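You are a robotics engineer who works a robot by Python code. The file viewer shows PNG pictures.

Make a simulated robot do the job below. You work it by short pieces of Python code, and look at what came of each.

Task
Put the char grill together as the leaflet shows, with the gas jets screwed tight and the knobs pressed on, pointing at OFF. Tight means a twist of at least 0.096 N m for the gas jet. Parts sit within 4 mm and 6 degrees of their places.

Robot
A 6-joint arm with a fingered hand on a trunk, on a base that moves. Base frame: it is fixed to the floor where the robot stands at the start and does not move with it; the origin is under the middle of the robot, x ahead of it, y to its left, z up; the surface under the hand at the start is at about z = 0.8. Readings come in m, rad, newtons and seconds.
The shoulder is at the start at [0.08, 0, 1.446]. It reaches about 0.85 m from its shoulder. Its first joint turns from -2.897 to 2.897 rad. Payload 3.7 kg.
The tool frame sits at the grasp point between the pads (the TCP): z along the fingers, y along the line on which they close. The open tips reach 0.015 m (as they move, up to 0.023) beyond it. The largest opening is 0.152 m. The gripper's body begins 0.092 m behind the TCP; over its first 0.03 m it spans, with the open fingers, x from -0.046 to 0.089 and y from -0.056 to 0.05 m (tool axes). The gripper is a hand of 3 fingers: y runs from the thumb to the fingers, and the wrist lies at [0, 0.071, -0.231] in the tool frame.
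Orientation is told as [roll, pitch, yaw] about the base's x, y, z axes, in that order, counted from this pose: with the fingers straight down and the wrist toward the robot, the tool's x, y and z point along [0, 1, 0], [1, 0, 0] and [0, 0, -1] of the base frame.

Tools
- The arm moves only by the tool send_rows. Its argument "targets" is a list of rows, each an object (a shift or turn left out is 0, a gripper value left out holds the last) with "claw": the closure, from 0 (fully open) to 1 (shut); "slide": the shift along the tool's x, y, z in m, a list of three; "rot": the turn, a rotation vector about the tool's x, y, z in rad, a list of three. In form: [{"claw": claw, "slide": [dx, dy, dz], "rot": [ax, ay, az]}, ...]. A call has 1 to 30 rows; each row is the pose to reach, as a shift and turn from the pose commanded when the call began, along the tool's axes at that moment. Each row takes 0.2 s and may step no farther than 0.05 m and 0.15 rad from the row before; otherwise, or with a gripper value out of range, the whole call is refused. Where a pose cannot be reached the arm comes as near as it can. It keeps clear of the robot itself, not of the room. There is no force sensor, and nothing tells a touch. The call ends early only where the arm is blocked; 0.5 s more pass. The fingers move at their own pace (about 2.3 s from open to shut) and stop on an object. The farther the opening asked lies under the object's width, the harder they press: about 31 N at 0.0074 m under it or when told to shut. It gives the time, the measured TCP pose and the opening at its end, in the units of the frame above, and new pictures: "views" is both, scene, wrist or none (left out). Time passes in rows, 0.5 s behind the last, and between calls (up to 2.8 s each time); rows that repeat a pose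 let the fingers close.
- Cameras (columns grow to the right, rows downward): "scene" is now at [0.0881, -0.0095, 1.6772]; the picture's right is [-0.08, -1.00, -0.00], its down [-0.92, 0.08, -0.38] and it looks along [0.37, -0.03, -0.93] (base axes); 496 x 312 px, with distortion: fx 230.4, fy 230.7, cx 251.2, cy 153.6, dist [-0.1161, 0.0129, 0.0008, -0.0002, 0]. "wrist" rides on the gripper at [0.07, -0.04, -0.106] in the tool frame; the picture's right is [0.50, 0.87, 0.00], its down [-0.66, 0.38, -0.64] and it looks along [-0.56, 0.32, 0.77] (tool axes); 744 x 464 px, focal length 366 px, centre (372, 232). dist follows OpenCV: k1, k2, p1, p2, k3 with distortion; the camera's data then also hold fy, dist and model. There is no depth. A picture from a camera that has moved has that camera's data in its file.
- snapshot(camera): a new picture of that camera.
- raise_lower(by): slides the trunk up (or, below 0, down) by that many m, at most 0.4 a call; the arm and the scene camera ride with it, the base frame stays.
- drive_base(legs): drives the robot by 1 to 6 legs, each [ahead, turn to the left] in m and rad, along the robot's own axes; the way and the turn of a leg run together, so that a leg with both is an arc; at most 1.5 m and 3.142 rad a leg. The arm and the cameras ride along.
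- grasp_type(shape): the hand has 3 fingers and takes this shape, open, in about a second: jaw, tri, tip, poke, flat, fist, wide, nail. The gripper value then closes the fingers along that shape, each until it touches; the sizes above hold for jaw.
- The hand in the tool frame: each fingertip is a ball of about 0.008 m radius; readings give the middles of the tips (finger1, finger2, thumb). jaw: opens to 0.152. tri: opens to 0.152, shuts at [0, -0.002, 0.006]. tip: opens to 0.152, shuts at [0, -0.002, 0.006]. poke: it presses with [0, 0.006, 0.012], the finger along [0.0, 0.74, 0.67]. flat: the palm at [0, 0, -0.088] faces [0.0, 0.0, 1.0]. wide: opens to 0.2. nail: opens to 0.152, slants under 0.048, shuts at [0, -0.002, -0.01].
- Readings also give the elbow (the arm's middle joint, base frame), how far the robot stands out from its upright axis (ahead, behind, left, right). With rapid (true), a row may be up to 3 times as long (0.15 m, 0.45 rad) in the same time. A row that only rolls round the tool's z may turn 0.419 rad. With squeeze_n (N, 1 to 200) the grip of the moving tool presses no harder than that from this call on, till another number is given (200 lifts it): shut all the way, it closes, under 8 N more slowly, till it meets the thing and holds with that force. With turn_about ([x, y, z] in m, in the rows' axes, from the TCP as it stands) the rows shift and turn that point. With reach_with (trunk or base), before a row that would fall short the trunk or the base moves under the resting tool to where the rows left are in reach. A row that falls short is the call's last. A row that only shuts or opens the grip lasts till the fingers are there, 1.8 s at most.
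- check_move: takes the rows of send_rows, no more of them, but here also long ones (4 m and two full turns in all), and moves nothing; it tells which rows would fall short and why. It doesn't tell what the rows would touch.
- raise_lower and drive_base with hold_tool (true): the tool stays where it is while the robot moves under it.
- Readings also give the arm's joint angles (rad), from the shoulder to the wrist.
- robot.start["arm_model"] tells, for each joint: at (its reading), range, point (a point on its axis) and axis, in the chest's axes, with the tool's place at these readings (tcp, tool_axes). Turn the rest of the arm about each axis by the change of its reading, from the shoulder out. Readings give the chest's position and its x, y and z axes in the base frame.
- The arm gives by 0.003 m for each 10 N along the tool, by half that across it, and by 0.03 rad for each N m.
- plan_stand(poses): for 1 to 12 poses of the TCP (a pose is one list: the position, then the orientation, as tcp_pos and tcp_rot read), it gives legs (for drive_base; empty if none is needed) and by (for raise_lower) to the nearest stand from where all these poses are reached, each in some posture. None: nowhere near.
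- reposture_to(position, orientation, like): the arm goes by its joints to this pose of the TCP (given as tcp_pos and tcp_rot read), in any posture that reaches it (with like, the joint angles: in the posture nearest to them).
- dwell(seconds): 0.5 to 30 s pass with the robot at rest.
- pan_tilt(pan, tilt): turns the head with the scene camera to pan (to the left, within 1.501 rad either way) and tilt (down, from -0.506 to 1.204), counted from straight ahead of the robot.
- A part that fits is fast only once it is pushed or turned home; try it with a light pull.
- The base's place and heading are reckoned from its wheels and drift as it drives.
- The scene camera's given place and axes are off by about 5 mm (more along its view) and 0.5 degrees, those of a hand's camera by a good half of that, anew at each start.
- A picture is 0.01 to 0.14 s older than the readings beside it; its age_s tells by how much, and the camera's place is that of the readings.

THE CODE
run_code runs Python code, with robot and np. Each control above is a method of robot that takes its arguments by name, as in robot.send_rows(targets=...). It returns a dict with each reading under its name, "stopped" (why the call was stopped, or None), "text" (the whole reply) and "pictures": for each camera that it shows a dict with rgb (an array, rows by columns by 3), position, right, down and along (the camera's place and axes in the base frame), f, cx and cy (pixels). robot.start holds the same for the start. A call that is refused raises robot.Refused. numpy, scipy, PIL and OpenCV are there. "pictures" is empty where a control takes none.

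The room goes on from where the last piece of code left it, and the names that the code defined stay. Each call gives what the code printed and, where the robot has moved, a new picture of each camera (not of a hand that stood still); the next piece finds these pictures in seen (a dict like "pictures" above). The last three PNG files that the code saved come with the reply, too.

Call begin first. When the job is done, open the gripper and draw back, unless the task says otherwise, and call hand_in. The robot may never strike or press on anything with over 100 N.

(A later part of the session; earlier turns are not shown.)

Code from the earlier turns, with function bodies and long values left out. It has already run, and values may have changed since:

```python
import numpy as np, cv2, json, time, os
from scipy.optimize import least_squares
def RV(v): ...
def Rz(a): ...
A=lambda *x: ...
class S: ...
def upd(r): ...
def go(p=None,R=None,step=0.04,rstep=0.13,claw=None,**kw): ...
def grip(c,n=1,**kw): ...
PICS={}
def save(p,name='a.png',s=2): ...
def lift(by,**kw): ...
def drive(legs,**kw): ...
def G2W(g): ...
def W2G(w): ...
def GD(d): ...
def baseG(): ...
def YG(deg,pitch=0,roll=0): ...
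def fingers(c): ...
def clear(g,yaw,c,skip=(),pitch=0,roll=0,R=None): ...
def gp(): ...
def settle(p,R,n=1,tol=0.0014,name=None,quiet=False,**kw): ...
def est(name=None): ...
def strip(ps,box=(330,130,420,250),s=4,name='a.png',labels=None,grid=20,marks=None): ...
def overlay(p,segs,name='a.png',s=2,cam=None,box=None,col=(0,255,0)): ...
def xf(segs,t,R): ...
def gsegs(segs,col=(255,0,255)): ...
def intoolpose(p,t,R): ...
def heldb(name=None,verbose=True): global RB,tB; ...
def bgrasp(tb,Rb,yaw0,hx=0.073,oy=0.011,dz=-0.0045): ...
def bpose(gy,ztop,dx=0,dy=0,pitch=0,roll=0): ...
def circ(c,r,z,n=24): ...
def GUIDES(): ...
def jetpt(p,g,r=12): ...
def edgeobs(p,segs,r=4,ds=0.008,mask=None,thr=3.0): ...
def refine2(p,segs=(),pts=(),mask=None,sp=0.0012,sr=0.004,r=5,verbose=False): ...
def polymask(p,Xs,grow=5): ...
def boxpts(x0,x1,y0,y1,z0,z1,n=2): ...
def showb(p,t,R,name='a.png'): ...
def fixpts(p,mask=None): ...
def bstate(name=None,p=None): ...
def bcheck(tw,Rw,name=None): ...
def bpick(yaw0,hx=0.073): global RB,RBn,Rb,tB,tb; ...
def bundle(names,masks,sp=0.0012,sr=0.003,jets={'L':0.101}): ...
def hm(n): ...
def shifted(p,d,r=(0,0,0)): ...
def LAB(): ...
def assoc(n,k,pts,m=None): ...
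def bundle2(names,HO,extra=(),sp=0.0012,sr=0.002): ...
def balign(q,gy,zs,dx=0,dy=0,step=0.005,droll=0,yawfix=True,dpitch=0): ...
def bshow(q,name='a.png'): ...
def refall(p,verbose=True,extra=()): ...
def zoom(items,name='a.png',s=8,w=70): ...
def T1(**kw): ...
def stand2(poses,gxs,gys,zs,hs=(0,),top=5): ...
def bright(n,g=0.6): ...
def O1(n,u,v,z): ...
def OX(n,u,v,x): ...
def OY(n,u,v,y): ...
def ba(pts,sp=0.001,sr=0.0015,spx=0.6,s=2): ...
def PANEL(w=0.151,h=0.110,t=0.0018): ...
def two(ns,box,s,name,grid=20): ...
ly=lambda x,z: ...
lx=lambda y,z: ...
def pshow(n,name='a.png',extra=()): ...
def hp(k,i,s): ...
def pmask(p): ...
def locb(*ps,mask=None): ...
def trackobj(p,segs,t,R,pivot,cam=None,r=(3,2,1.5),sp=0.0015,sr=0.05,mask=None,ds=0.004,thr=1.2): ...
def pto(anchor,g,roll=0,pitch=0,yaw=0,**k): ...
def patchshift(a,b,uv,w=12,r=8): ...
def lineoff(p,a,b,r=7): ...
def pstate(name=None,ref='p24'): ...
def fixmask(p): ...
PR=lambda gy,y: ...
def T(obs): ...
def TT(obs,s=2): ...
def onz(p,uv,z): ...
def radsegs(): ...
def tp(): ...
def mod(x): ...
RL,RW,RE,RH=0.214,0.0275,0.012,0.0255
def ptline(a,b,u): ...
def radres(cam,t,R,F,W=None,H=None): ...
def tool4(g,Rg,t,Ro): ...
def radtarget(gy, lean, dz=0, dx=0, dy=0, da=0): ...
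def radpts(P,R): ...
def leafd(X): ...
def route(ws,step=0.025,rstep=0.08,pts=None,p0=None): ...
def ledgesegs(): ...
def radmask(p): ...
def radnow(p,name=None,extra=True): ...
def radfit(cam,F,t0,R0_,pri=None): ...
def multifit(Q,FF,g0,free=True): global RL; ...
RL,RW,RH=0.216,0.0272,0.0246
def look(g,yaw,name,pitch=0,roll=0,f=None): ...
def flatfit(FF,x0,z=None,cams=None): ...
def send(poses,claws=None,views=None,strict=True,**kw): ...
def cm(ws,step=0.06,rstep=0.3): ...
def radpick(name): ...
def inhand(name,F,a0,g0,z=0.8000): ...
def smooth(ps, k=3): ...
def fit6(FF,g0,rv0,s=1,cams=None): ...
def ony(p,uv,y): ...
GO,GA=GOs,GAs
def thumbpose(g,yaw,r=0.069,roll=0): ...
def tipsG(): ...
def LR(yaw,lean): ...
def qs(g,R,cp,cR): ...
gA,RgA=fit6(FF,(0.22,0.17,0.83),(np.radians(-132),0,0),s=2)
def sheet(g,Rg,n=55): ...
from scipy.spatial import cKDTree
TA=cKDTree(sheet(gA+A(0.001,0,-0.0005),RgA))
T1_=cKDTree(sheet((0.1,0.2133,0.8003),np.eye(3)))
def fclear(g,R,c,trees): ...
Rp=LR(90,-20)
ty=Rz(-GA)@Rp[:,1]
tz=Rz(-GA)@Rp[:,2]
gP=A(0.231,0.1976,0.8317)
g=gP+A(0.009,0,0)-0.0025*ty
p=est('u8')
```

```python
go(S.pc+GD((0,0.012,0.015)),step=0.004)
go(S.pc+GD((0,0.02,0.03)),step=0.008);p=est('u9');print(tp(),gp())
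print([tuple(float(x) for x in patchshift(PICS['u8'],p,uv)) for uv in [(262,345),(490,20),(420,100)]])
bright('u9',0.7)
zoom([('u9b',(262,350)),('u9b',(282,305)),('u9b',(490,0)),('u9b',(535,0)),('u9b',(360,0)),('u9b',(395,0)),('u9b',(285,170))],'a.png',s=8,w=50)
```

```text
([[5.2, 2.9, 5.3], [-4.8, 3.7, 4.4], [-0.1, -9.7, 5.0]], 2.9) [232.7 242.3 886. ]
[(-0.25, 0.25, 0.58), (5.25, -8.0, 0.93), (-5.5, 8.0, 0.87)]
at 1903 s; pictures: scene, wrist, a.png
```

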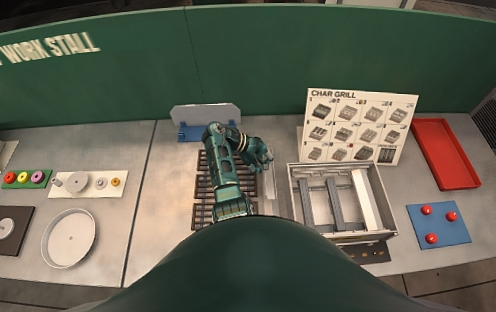

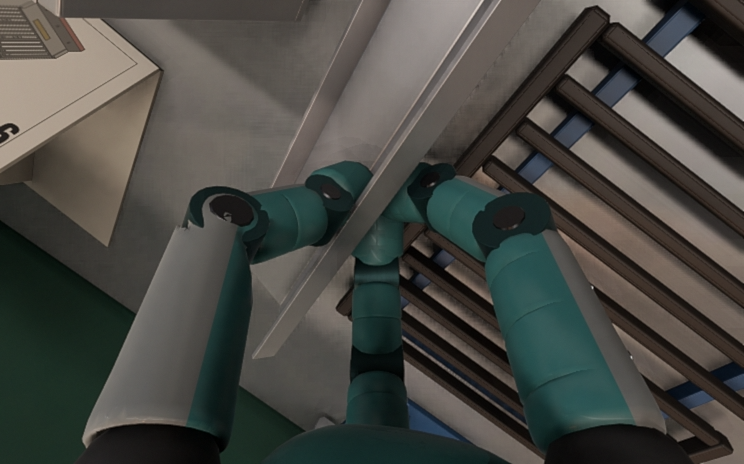

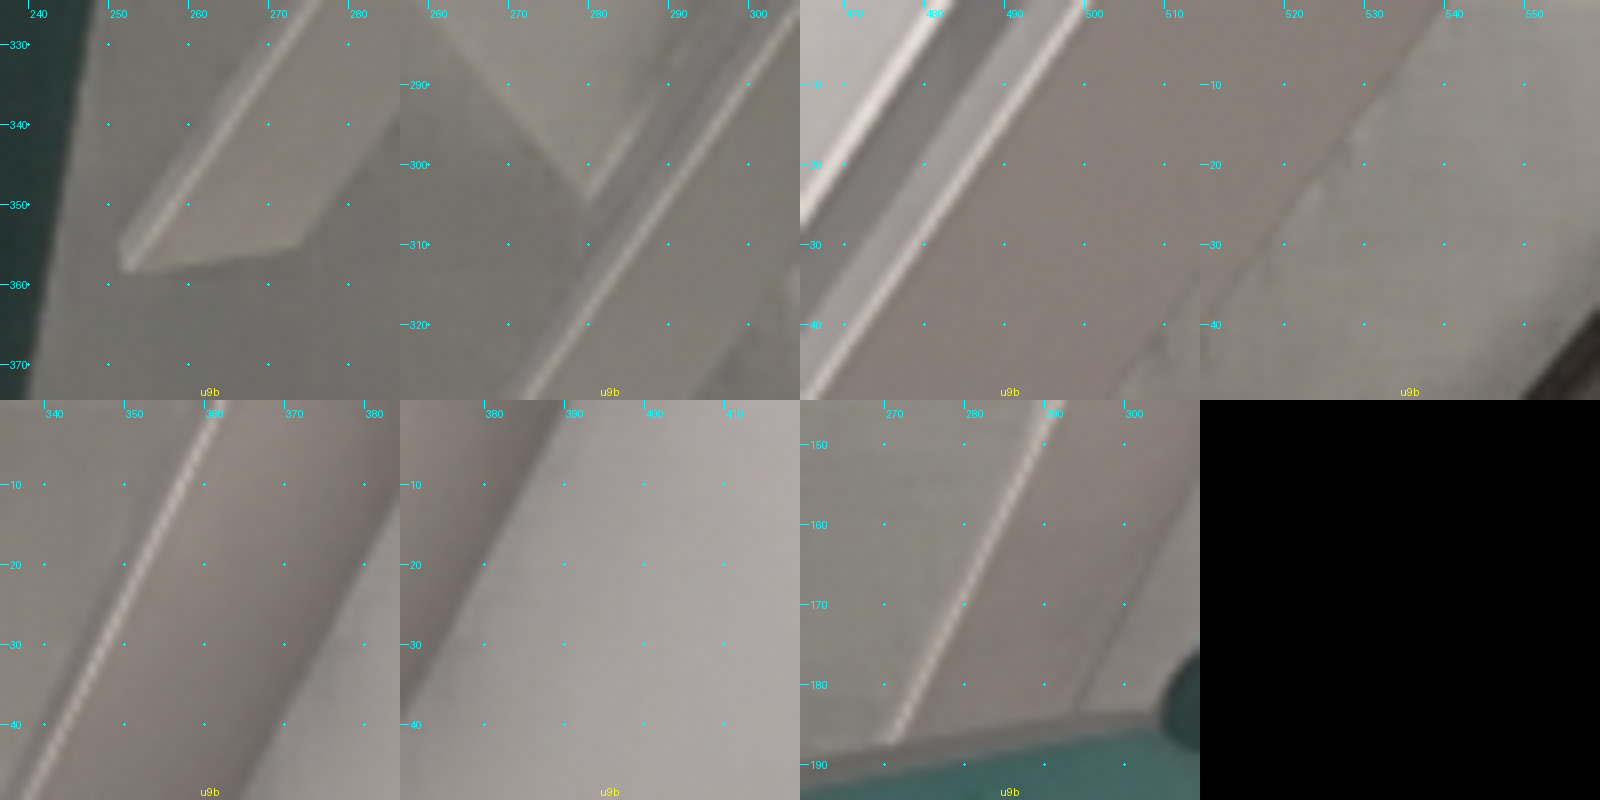

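```python
p=PICS['u9']
g0=gA+(W2G(p['tp'])-W2G(PICS['u7']['tp']))
gB,RgB=fit6({'u9':[('mb',1,(252,358.5)),('m',1,(274,355.3)),('r',1,(281.5,304)),('mb',0,(500,0)),('m',0,(539,0)),('lb',0,(360,0)),('lb',0,(271,186)),('l',0,(389,0)),('r',0,(485,0))]},g0,(np.radians(-132),0,0))
print(g0,W2G(p['tp']))
ttA=p['tR'].T@(G2W(gB)-p['tp']);RoA=p['tR'].T@Rz(GA)@RgB;print(ttA,RoA)
prof=np.array([[0,RW,0],[0,RW,RE],[0,0,RH],[0,-RW,RE],[0,-RW,0],[0,0,0.0148]])
print((ttA+prof@RoA.T).round(4))
for lean in(55,60,66,72,78):
    R=Rz(-GA)@LR(0,lean);X=(ttA+prof@RoA.T)@R.T;z0=X[:5,2].min()
    Rg=R@RoA;roll=np.degrees(np.arccos(Rg[2,2]))
    F1=fingers(1.0)@R.T;F2=fingers(0.75)@R.T;B=np.array([[0.07,-0.065,-0.106],[0,-0.056,-0.092]])@R.T
    print(lean,'tilt',roll.round(1),'TCP height',round(-z0*1000,1),'COM-edge',((X[5,0]-X[0,0])*1000).round(1),'edge x',(X[0,0]*1000).round(1),'finger clr',round((F1[:,2].min()-z0-0.011)*1000,1),round((F2[:,2].min()-z0-0.011)*1000,1),'body',((B[:,2]-z0)*1000).round())
```

```text
centre [232.1 214.8 878.7] rpy [-139.9   -0.     0.1] res [ 0.8 -0.4  0.7 -1.9 -0.6  2.8  0.4  0.   1.7  1.5 -1.7 -0.9]
-1 [[124.2, 193.7, 861.2], [124.1, 201.5, 852.0], [124.1, 230.4, 859.9], [124.0, 243.1, 887.0], [124.1, 235.3, 896.2]]
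1 [[340.2, 194.2, 861.2], [340.1, 201.9, 852.1], [340.1, 230.8, 860.0], [340.0, 243.5, 887.1], [340.1, 235.8, 896.3]]
[0.217  0.2138 0.8849] [0.2327 0.2415 0.8859]
[ 0.0007 -0.0226  0.016 ] [[-1.     -0.0011 -0.0068]
 [-0.0054 -0.4931  0.87  ]
 [-0.0043  0.87    0.4931]]
[[ 0.0007 -0.036   0.0397]
 [ 0.0006 -0.0256  0.0456]
 [ 0.0005 -0.0012  0.0281]
 [ 0.0007  0.0012 -0.0017]
 [ 0.0007 -0.0092 -0.0076]
 [ 0.0006 -0.0097  0.0233]]
55 tilt 64.5 TCP height 52.3 COM-edge 1.7 edge x 11.8 finger clr 28.7 15.0 body [60. 59.]
60 tilt 59.5 TCP height 51.0 COM-edge -1.0 edge x 16.3 finger clr 25.0 11.0 body [48. 49.]
66 tilt 53.5 TCP height 49.1 COM-edge -4.3 edge x 21.6 finger clr 17.3 5.9 body [33. 35.]
72 tilt 47.5 TCP height 46.5 COM-edge -7.4 edge x 26.6 finger clr 9.2 -1.6 body [17. 22.]
78 tilt 41.5 TCP height 43.5 COM-edge -10.5 edge x 31.3 finger clr 0.9 -10.4 body [2. 8.]
at 1903 s; pictures: none, as the robot has not moved
```

```python
F=[('mb',1,(252,358.5)),('m',1,(274,355.3)),('r',1,(281.5,304)),('mb',0,(500,0)),('m',0,(539,0)),('lb',0,(360,0)),('lb',0,(271,186)),('l',0,(389,0)),('r',0,(485,0))]
def f(x):
    return np.r_[radres(p,G2W(g0+x[:3]),Rz(GA)@RV(x[3:])@RgA,F)/1.5,x[0]/0.001,x[1:3]/0.003,x[3:]/0.15]
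s=least_squares(f,np.zeros(6),x_scale=0.001);print(s.x,s.fun.round(1))
gB=g0+s.x[:3];RgB=RV(s.x[3:])@RgA
ttA=p['tR'].T@(G2W(gB)-p['tp']);RoA=p['tR'].T@Rz(GA)@RgB
print((ttA+prof@RoA.T).round(4))
for lean in(55,60,66,70,74):
    R=Rz(-GA)@LR(0,lean);X=(ttA+prof@RoA.T)@R.T;z0=X[:5,2].min()
    Rg=R@RoA;roll=np.degrees(np.arccos(Rg[2,2]))
    F1=fingers(1.0)@R.T;F2=fingers(0.8)@R.T;B=np.array([[0.07,-0.065,-0.106],[0,-0.056,-0.092]])@R.T
    print(lean,'tilt',roll.round(1),'TCP height',round(-z0*1000,1),'COM-edge',((X[5,0]-X[0,0])*1000).round(1),'edge x',(X[0,0]*1000).round(1),'finger clr',round((F1[:,2].min()-z0-0.011)*1000,1),round((F2[:,2].min()-z0-0.011)*1000,1),'body',((B[:,2]-z0)*1000).round())
overlay(p,xf(radsegs(),G2W(gB),Rz(GA)@RgB),'a.png',2)
```

```text
[ 0.0005  0.0012 -0.0025 -0.1281 -0.054   0.0049] [ 0.1  0.2  1.3 -0.6  0.5  1.1  0.8  0.   1.1  2.8 -1.6 -1.4  0.5  0.4 -0.8 -0.9 -0.4  0. ]
[[ 0.0143 -0.0366  0.0363]
 [ 0.0137 -0.0261  0.0421]
 [ 0.0142 -0.002   0.0243]
 [ 0.0158  0.     -0.0056]
 [ 0.0164 -0.0105 -0.0113]
 [ 0.0146 -0.0106  0.0196]]
55 tilt 63.7 TCP height 50.8 COM-edge 1.2 edge x 8.7 finger clr 27.3 16.0 body [58. 58.]
60 tilt 58.7 TCP height 49.9 COM-edge -1.5 edge x 13.1 finger clr 23.9 12.4 body [47. 47.]
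66 tilt 52.7 TCP height 48.2 COM-edge -4.7 edge x 18.3 finger clr 16.5 7.7 body [32. 35.]
70 tilt 48.7 TCP height 46.8 COM-edge -6.8 edge x 21.6 finger clr 11.3 2.3 body [22. 26.]
74 tilt 44.7 TCP height 45.2 COM-edge -8.9 edge x 24.8 finger clr 6.1 -3.2 body [12. 17.]
at 1903 s; pictures: a.png
```

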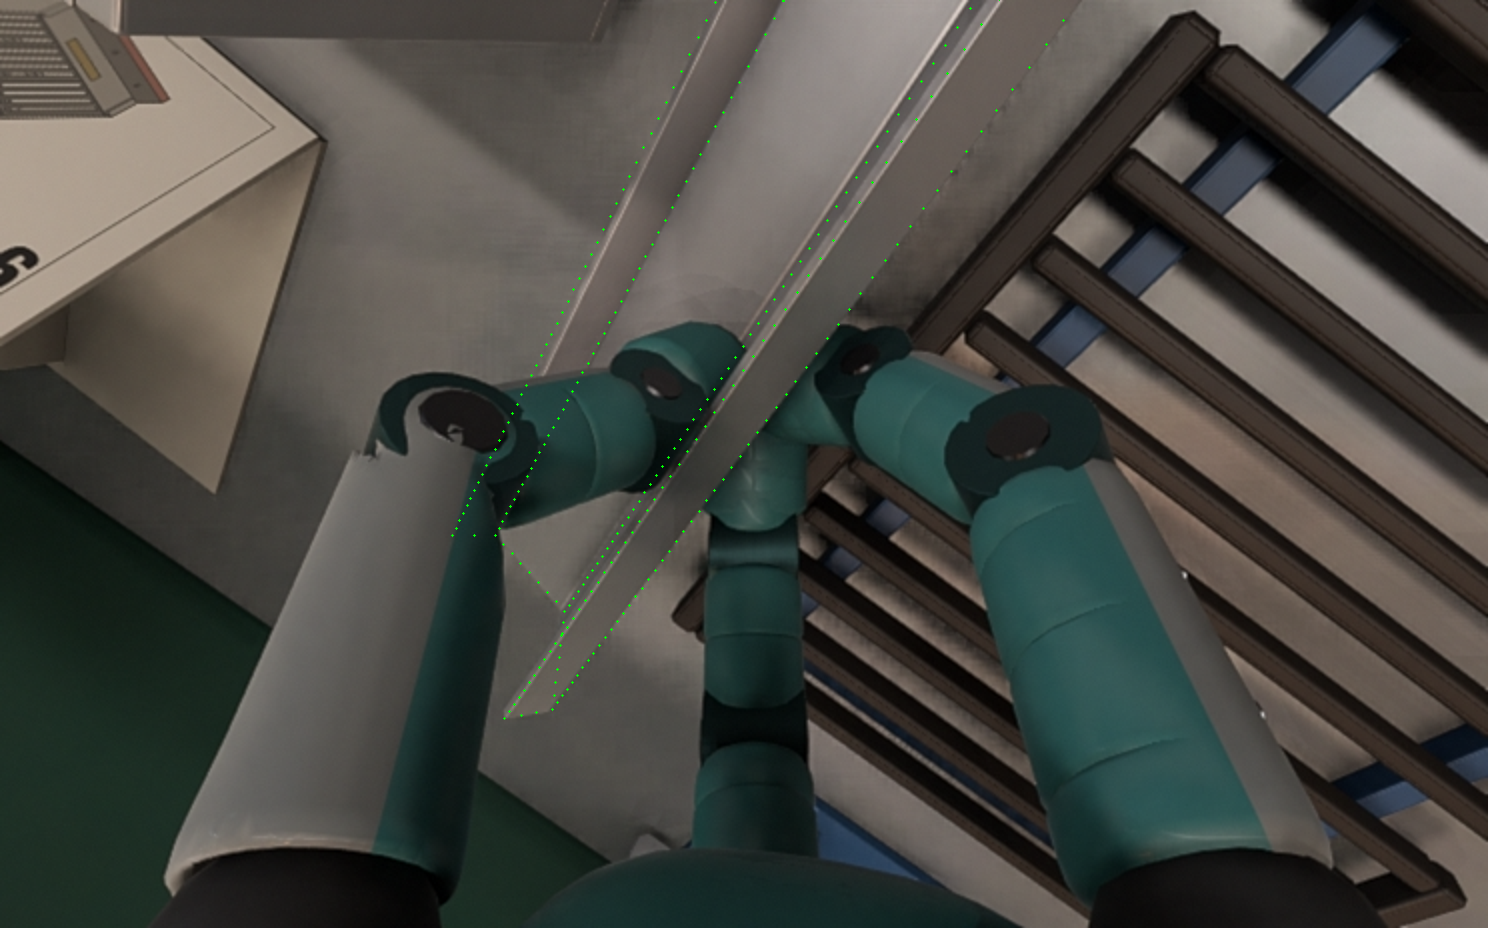

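```python
ps=route([(G2W((0.22,0.27,0.90)),LR(90,-15)),(G2W((0.20,0.36,0.895)),LR(90,0))],step=0.02,rstep=0.07);send(ps)
drive([[-0.16,0]]);print(baseG(),gp(),tp())
lift(0.07,hold_tool=True);print(gp(),S.cp)
p=est('u10');print([tuple(float(x) for x in patchshift(PICS['u9'],p,uv)) for uv in [(262,345),(490,20)]])
def ptsA(P,R): return P+(ttA+sheet((0,0,0),np.eye(3),5)@RoA.T)@R.T
ws=[(G2W((0.02,0.39,0.895)),LR(70,25)),(G2W((-0.03,0.42,0.895)),LR(35,50)),(G2W((-0.067,0.43,0.89)),LR(0,67))]
ps=route(ws,step=0.02,rstep=0.09);print(cm(ws+[(G2W((-0.067,0.43,0.847)),LR(0,67)),(G2W((-0.067,0.29,0.847)),LR(0,67))],0.1,0.3)[:200])
if ps: print(min(min(W2G(x)[2] for x in ptsA(a,b)) for a,b in ps),min(min(W2G(x)[1] for x in ptsA(a,b)) for a,b in ps))
```

```text
ok True n 7 marg 0.01 env (0.05, 'left') leaf None
base [-0.151   0.0682  0.214 ] None
[-0.4404  0.3024 -0.0346] [ 39.2 367.1 893.9] ([[5.2, 2.9, 5.3], [-4.8, 3.7, 4.4], [-0.1, -9.7, 5.0]], 2.9)
[ 41.1 367.2 894.2] [-0.1537  0.0667  1.4514]
[(0.5, 1.5, 0.86), (-3.0, 2.25, 0.85)]
ok True n 24 marg 0.15 env (0.031, 'left') leaf None
would fall short: row 10, 11 (row 10: the arm would meet the robot's body; short by 0.012 m and 0.0 rad; no clear posture reaches the last pose from here; it does with the base 0.1 m ahead and 0.0 to 
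0.8363830427032698 0.3292719877908157
at 1909 s; pictures: scene, wrist
```

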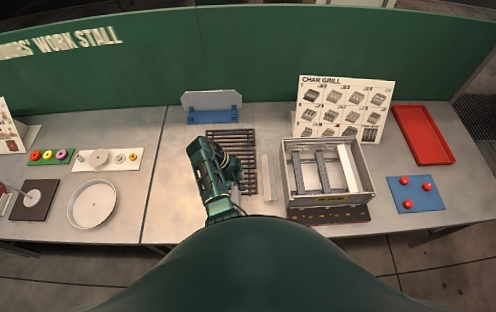

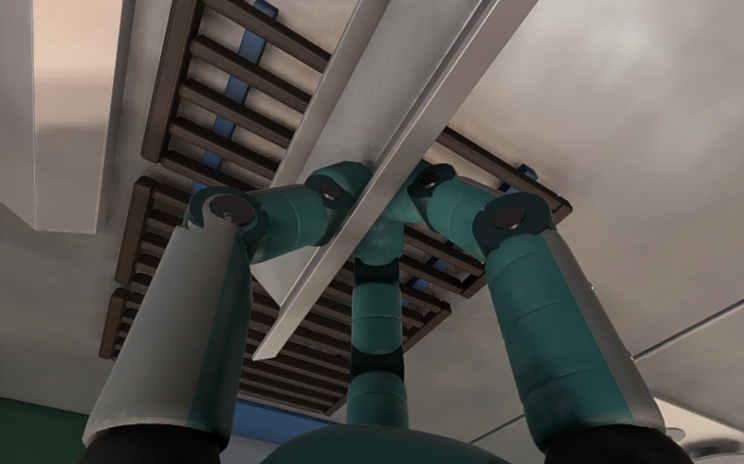

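```python
ws=[(G2W((0.04,0.39,0.90)),LR(70,25)),(G2W((0.04,0.42,0.90)),LR(35,50)),(G2W((0.04,0.43,0.90)),LR(0,67))]
ps=route(ws,step=0.02,rstep=0.09);t=cm(ws+[(G2W((0.04,0.43,0.847)),LR(0,67)),(G2W((0.04,0.29,0.847)),LR(0,67)),(G2W((0.02,0.29,0.92)),LR(0,67))],0.1,0.3);print(t[:300])
if ps and t.startswith('every'):
    send(ps);p=est('u11');print(tp(),[tuple(float(x) for x in patchshift(PICS['u10'],p,uv)) for uv in [(262,345),(490,20)]])
    drive([[-0.105,0]]);print(baseG(),gp());p=est('u12');save(p,'a.png',2)
```

```text
ok True n 24 marg 0.16 env (0.041, 'left') leaf None
every row is in reach
fingertips at the last pose, as now bent (base frame): [[0.302, 0.175, 0.92], [0.305, 0.166, 0.92], [0.299, 0.169, 0.909]]
([[5.2, 2.9, 5.3], [-4.8, 3.7, 4.4], [-0.1, -9.7, 5.0]], 3.1) [(8.0, -3.0, 0.94), (8.0, -5.75, 0.48)]
base [-0.2516  0.0406  0.216 ] None
[-0.5447  0.3004 -0.0326] [-67.4 432.4 901.7]
at 1915 s; pictures: scene, wrist, a.png
```

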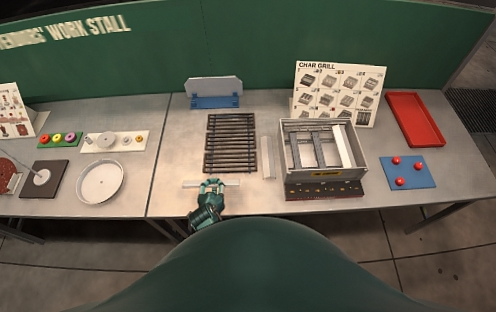

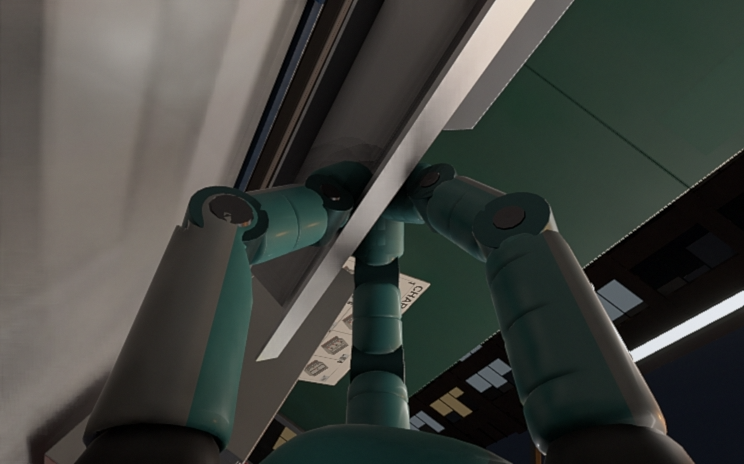

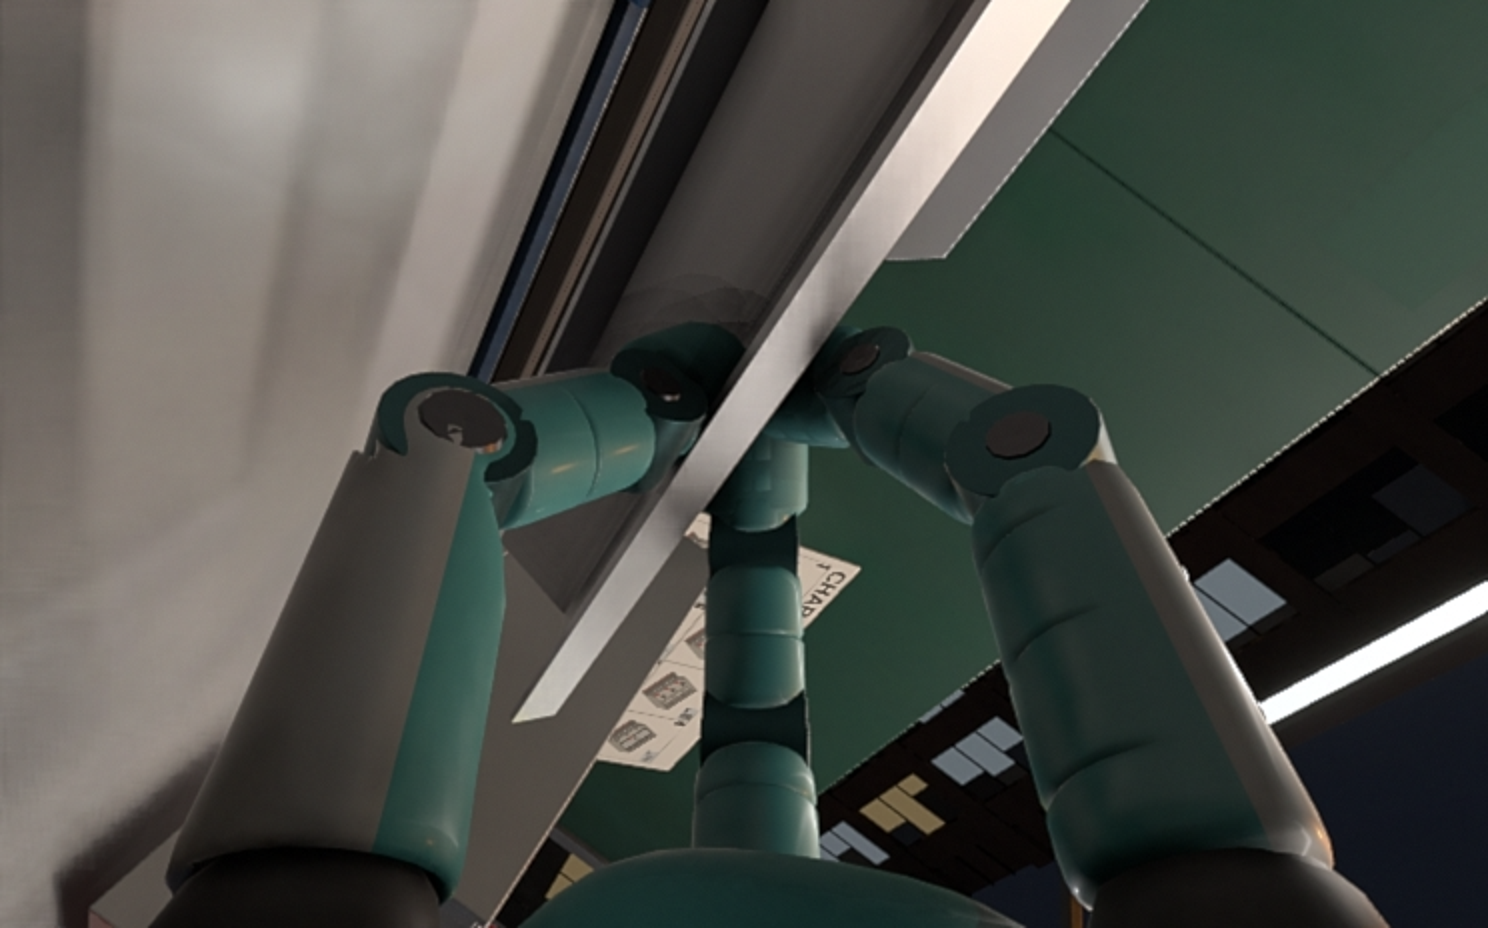

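```python
ims=[]
for z in(0.865,0.854,0.849,0.846):
    go(G2W((-0.067,0.432,z)),LR(0,67),step=0.008);n='v%d'%round(z*1000);p=est(n);print(z,gp(),tp())
    ims.append(n)
strip([PICS[n] for n in ims],box=(230,0,560,380),s=1.5,name='a.png',labels=ims,grid=0)
```

```text
0.865 [-63.6 431.8 863.7] ([[5.2, 2.9, 5.3], [-4.8, 3.7, 4.4], [-0.1, -9.7, 5.0]], 3.1)
0.854 [-65.2 431.9 851.7] ([[5.2, 2.9, 5.3], [-4.8, 3.7, 4.4], [-0.1, -9.7, 5.0]], 3.1)
0.849 [-64.4 433.1 848. ] ([[5.2, 2.9, 5.3], [-4.8, 3.7, 4.4], [-0.1, -9.7, 5.0]], 3.1)
0.846 [-64.8 433.2 847.6] ([[5.2, 2.9, 5.3], [-4.8, 3.7, 4.4], [-0.1, -9.7, 5.0]], 3.2)
at 1919 s; pictures: scene, wrist, a.png
```

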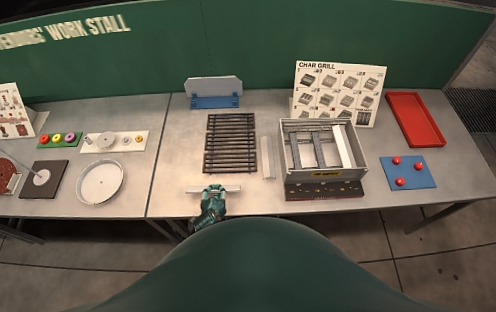

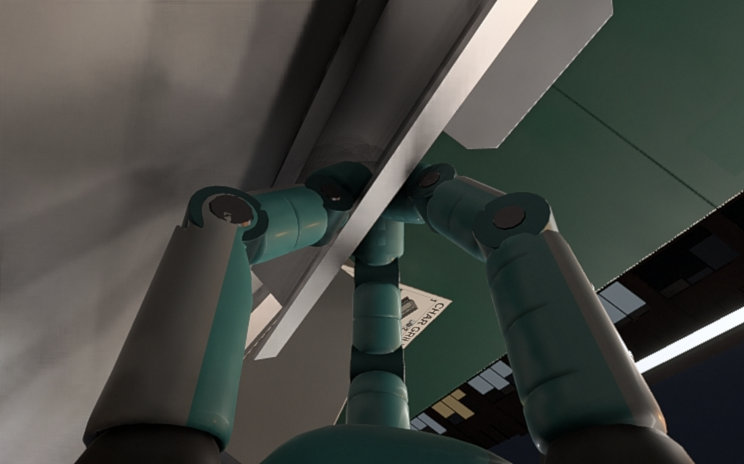

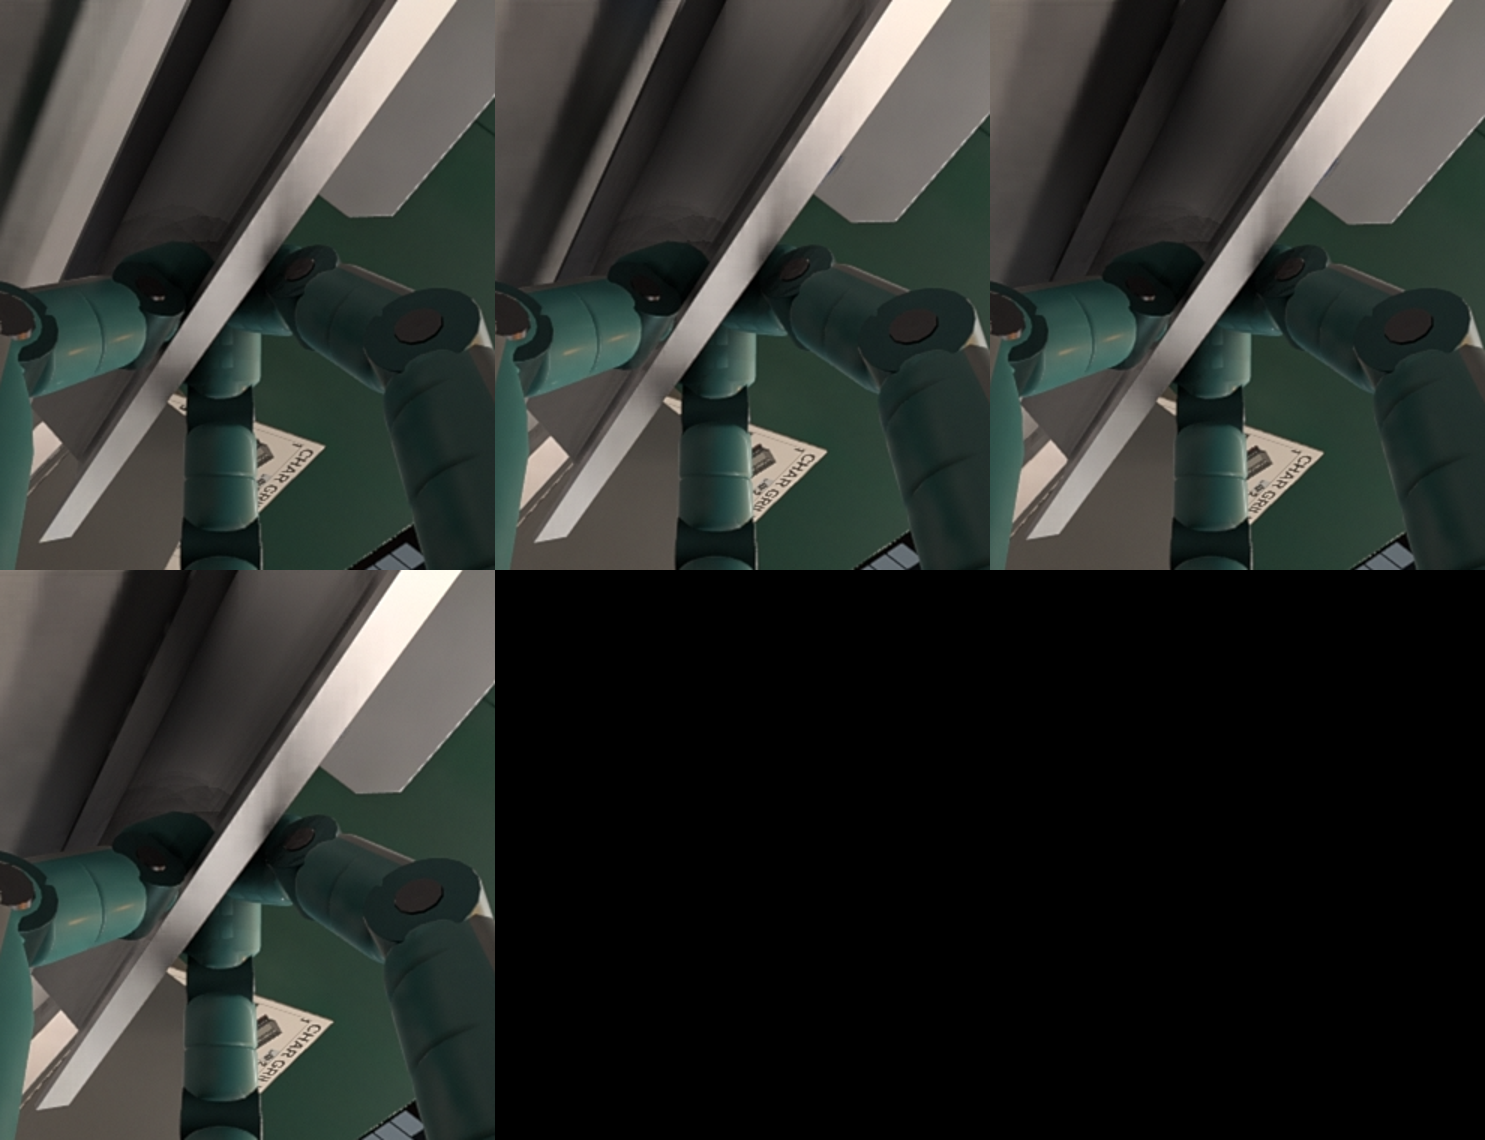

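```python
go(G2W((-0.067,0.432,0.848)))
grip(0.88,n=4);p=est('v1');print(tp(),gp())
go(G2W((-0.067,0.402,0.848)),step=0.005);p=est('v2');print(tp(),gp())
two(['v1','v2'],(200,0,580,420),2.4,'a.png')
```

```text
([[14.3, 9.2, 6.5], [-15.2, 9.0, 5.5], [0.0, -18.3, 5.9]], 20.2) [-62.9 433.2 846.3]
([[14.3, 9.2, 6.5], [-15.2, 9.0, 5.5], [-0.5, -19.2, 7.6]], 19.7) [-65.2 403.1 845.3]
at 1923 s; pictures: scene, wrist, a.png
```

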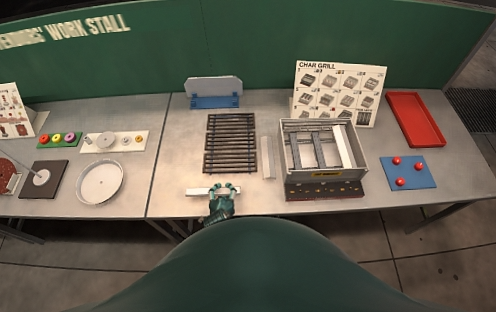

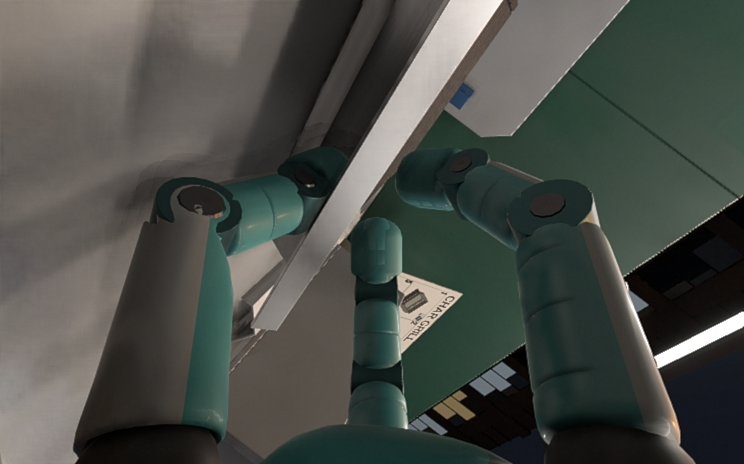

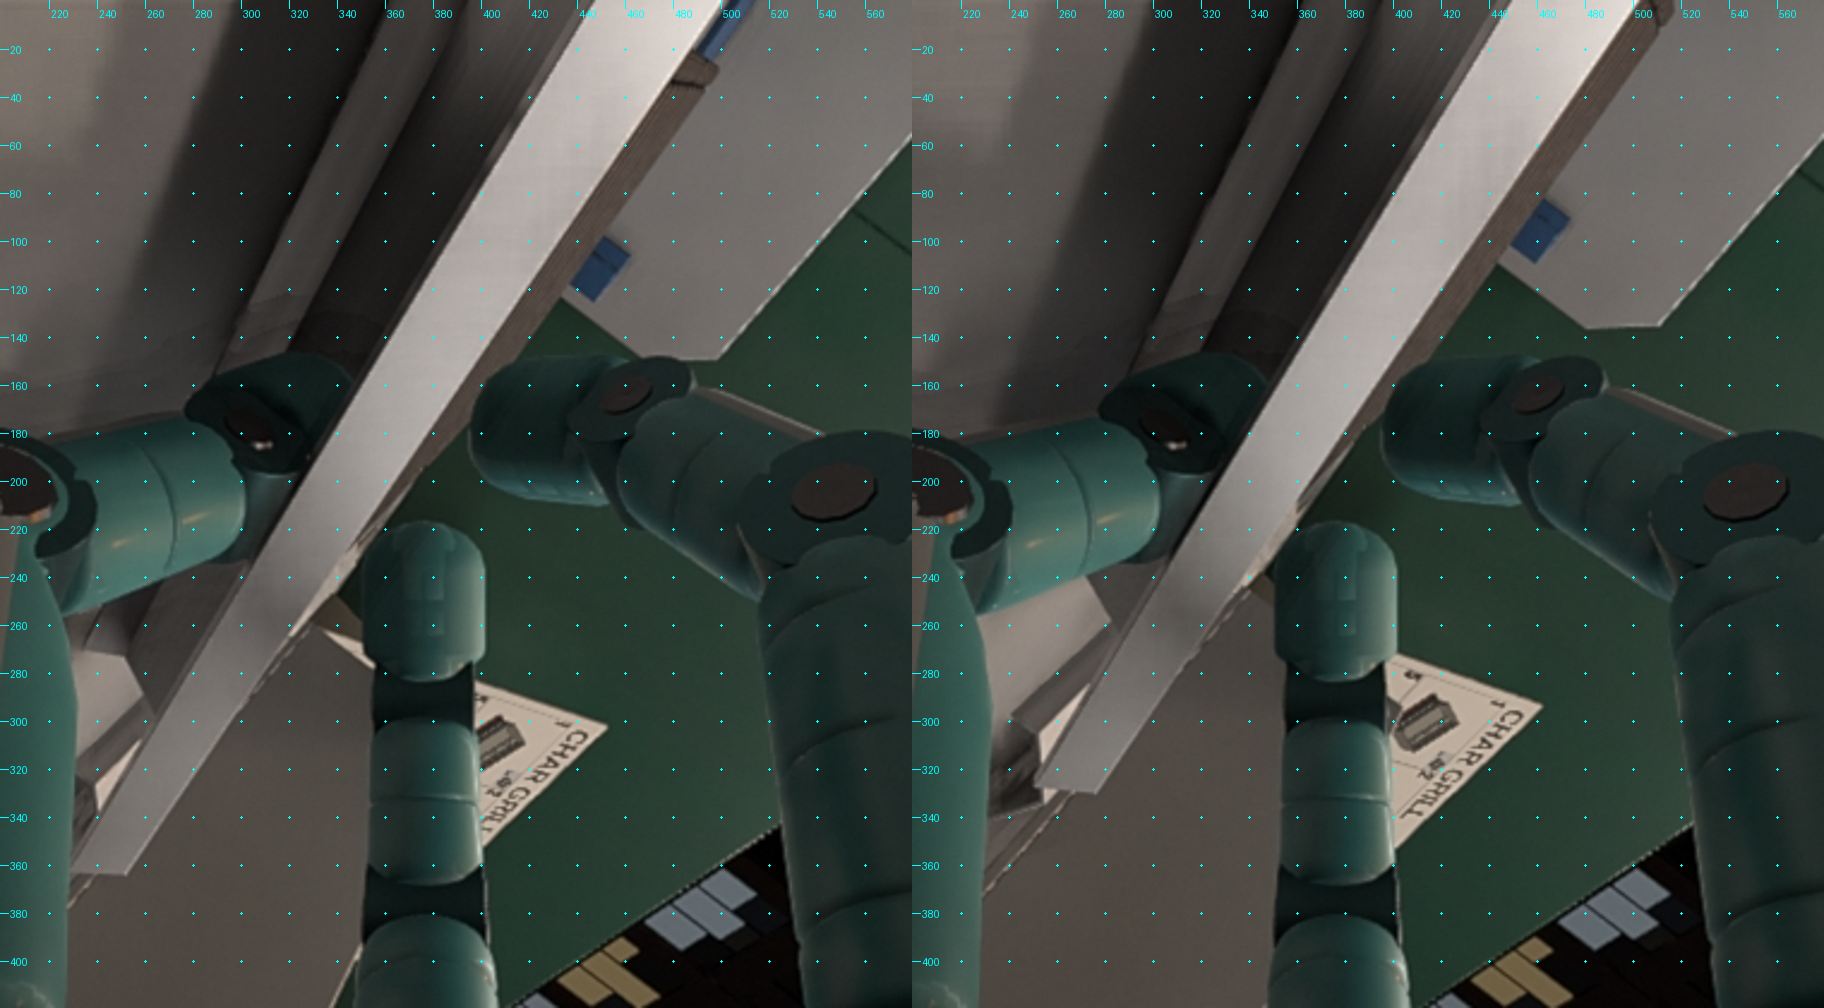

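```python
go(G2W((-0.067,0.36,0.848)),step=0.005);p=est('v3');print(tp(),gp())
go(G2W((-0.067,0.30,0.848)),step=0.005);p=est('v4');print(tp(),gp())
two(['v3','v4'],(200,0,580,420),2.4,'a.png')
```

```text
([[14.3, 9.2, 6.5], [-15.2, 9.0, 5.5], [0.4, -20.0, 7.4]], 20.4) [-65.5 360.9 846.3]
([[14.3, 9.2, 6.5], [-15.2, 9.0, 5.5], [0.0, -18.3, 5.9]], 19.7) [-65.3 299.4 846.3]
at 1928 s; pictures: scene, wrist, a.png
```

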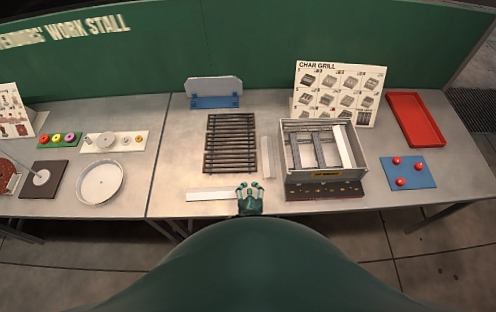

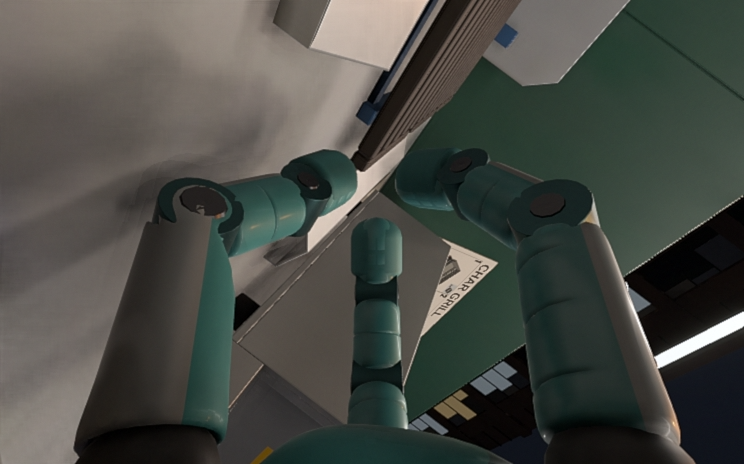

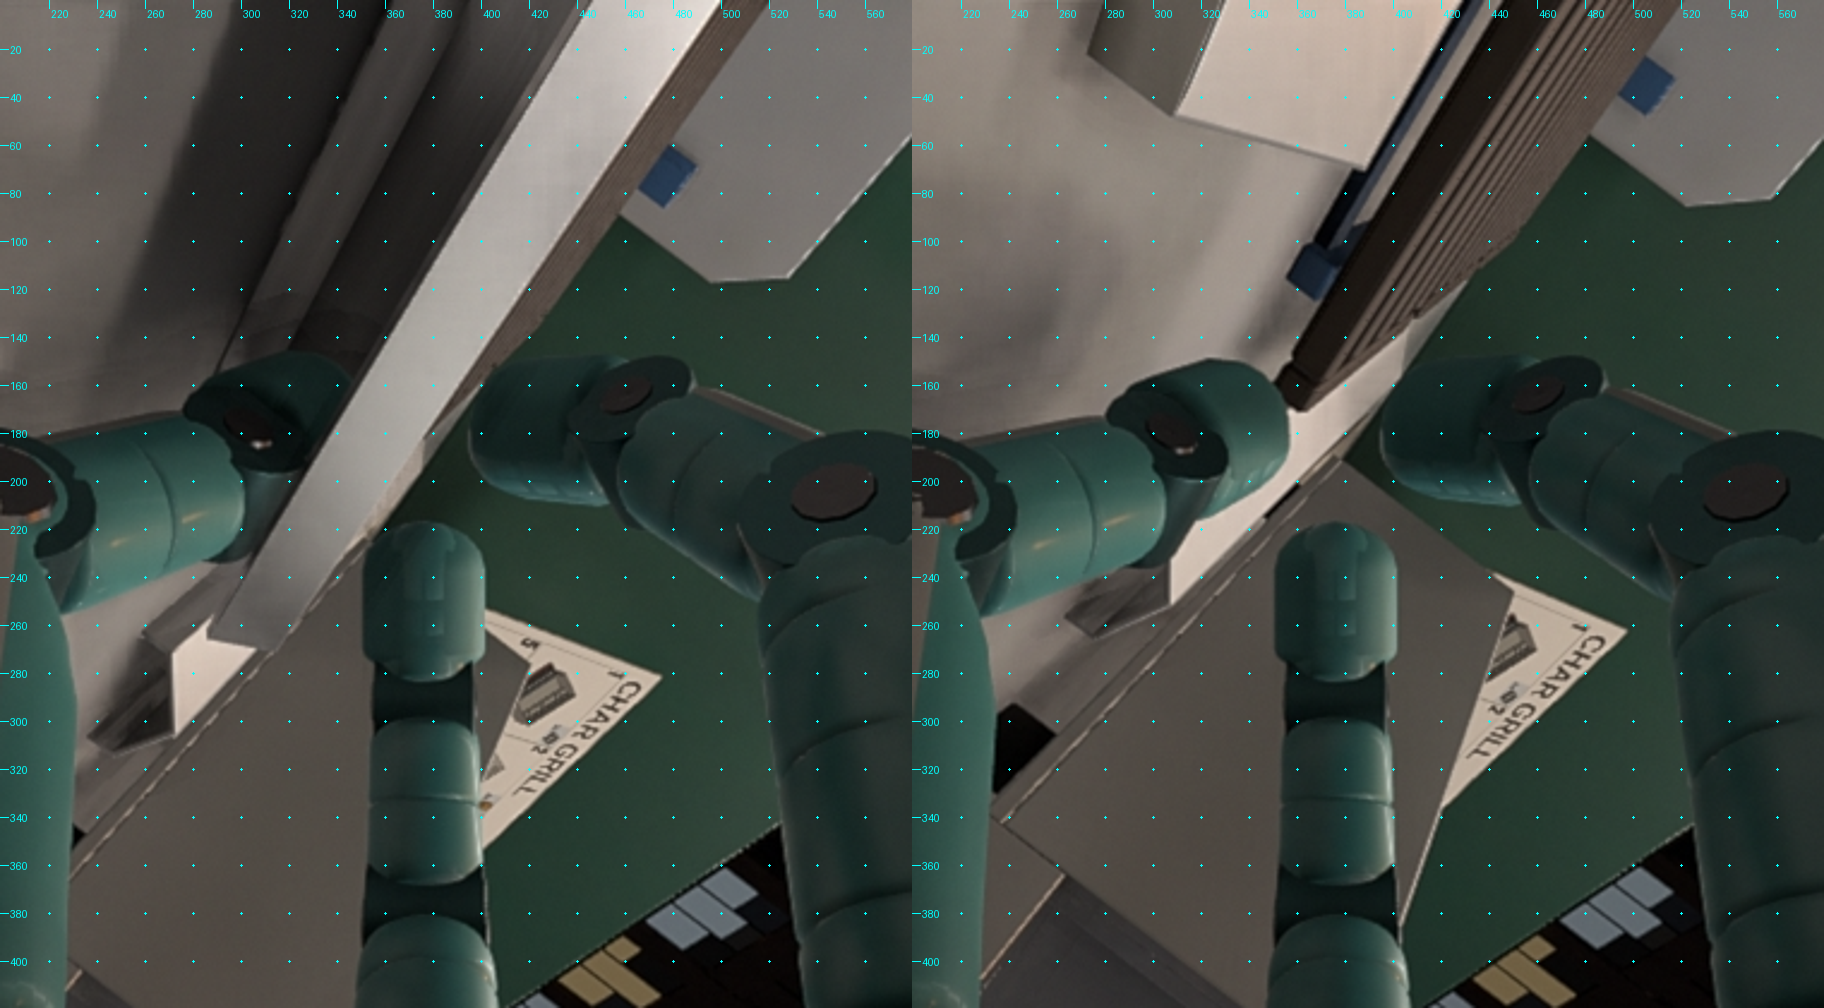

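```python
ws=[(G2W((-0.075,0.30,0.93)),LR(0,67)),(G2W((-0.05,0.33,0.95)),LR(45,40)),(G2W((-0.04,0.33,0.97)),LR(95,10)),(G2W((-0.06,0.33,0.97)),YG(135))]
ps=route(ws,step=0.04,rstep=0.13);t=cm(ws,0.1,0.3);print(t[:100])
send(ps);grip(0.2)
drive([[0.10,0]]);print(baseG(),gp())
p=look((0.04,0.07,1.0),90,'w0');locb(p);locb(p);print(baseG(),S.cp)
overlay(p,gsegs(ledgesegs()),'c.png',1.5)
look((-0.02,0.25,1.0),120,'w1')
look((-0.05,0.35,0.96),150,'w2',f='a.png')
look((-0.07,0.42,0.92),178,'w3',f='b.png')
```

```text
ok True n 24 marg 0.06 env (0.011, 'left') leaf None
every row is in reach
fingertips at the last pose, as now bent (base frame): [[0.198, 0.182, 0.962],
base [-0.1556  0.0655  0.217 ] None
[-0.4455  0.3009 -0.0316] [ 44.7 325.7 967.6]
ok True n 7 marg 0.35 env (0.03, 'grill') leaf None
G shift mm [ 0.04 -0.03] deg 0.12 n 12 rms px 0.14
G shift mm [-0.01 -0.  ] deg -0.0 n 12 rms px 0.15
[-0.445   0.3018 -0.0335] [-0.1584  0.0645  1.4515]
Traceback (most recent call last):
  File "code295", line 6, in <module>
    overlay(p,gsegs(ledgesegs()),'c.png',1.5)
    ~~~~~~~^^^^^^^^^^^^^^^^^^^^^^^^^^^^^^^^^^
  File "code121", line 17, in overlay
    I=Image.fromarray(p['rgb']).resize((p['rgb'].shape[1]*s,p['rgb'].shape[0]*s),Image.BICUBIC);d=ImageDraw.Draw(I)
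TypeError: 'float' object cannot be interpreted as an integer
at 1938 s; pictures: scene, wrist
```

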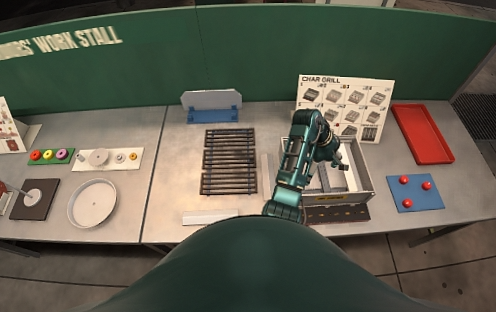

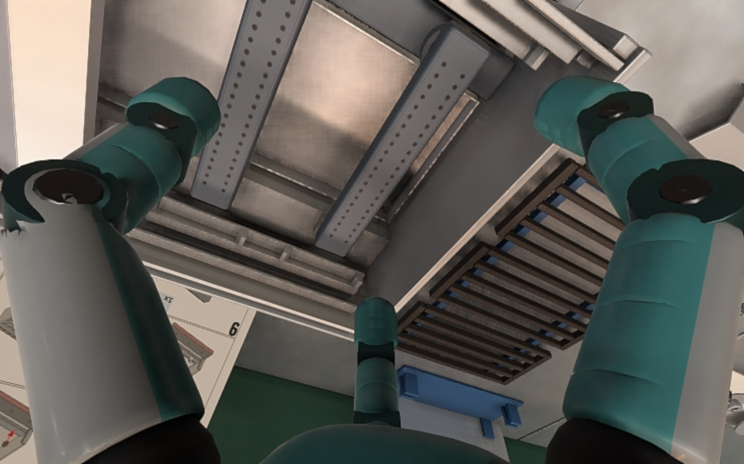

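```python
look((-0.02,0.25,1.0),120,'w1')
look((-0.05,0.35,0.96),150,'w2',f='a.png')
look((-0.07,0.42,0.92),178,'w3',f='b.png')
```

```text
ok True n 5 marg 0.27 env (0.049, 'grill') leaf None
ok True n 5 marg 0.31 env (0.067, 'grill') leaf None
ok True n 4 marg 0.38 env (0.077, 'left') leaf None
at 1943 s; pictures: scene, wrist, a.png, b.png
```

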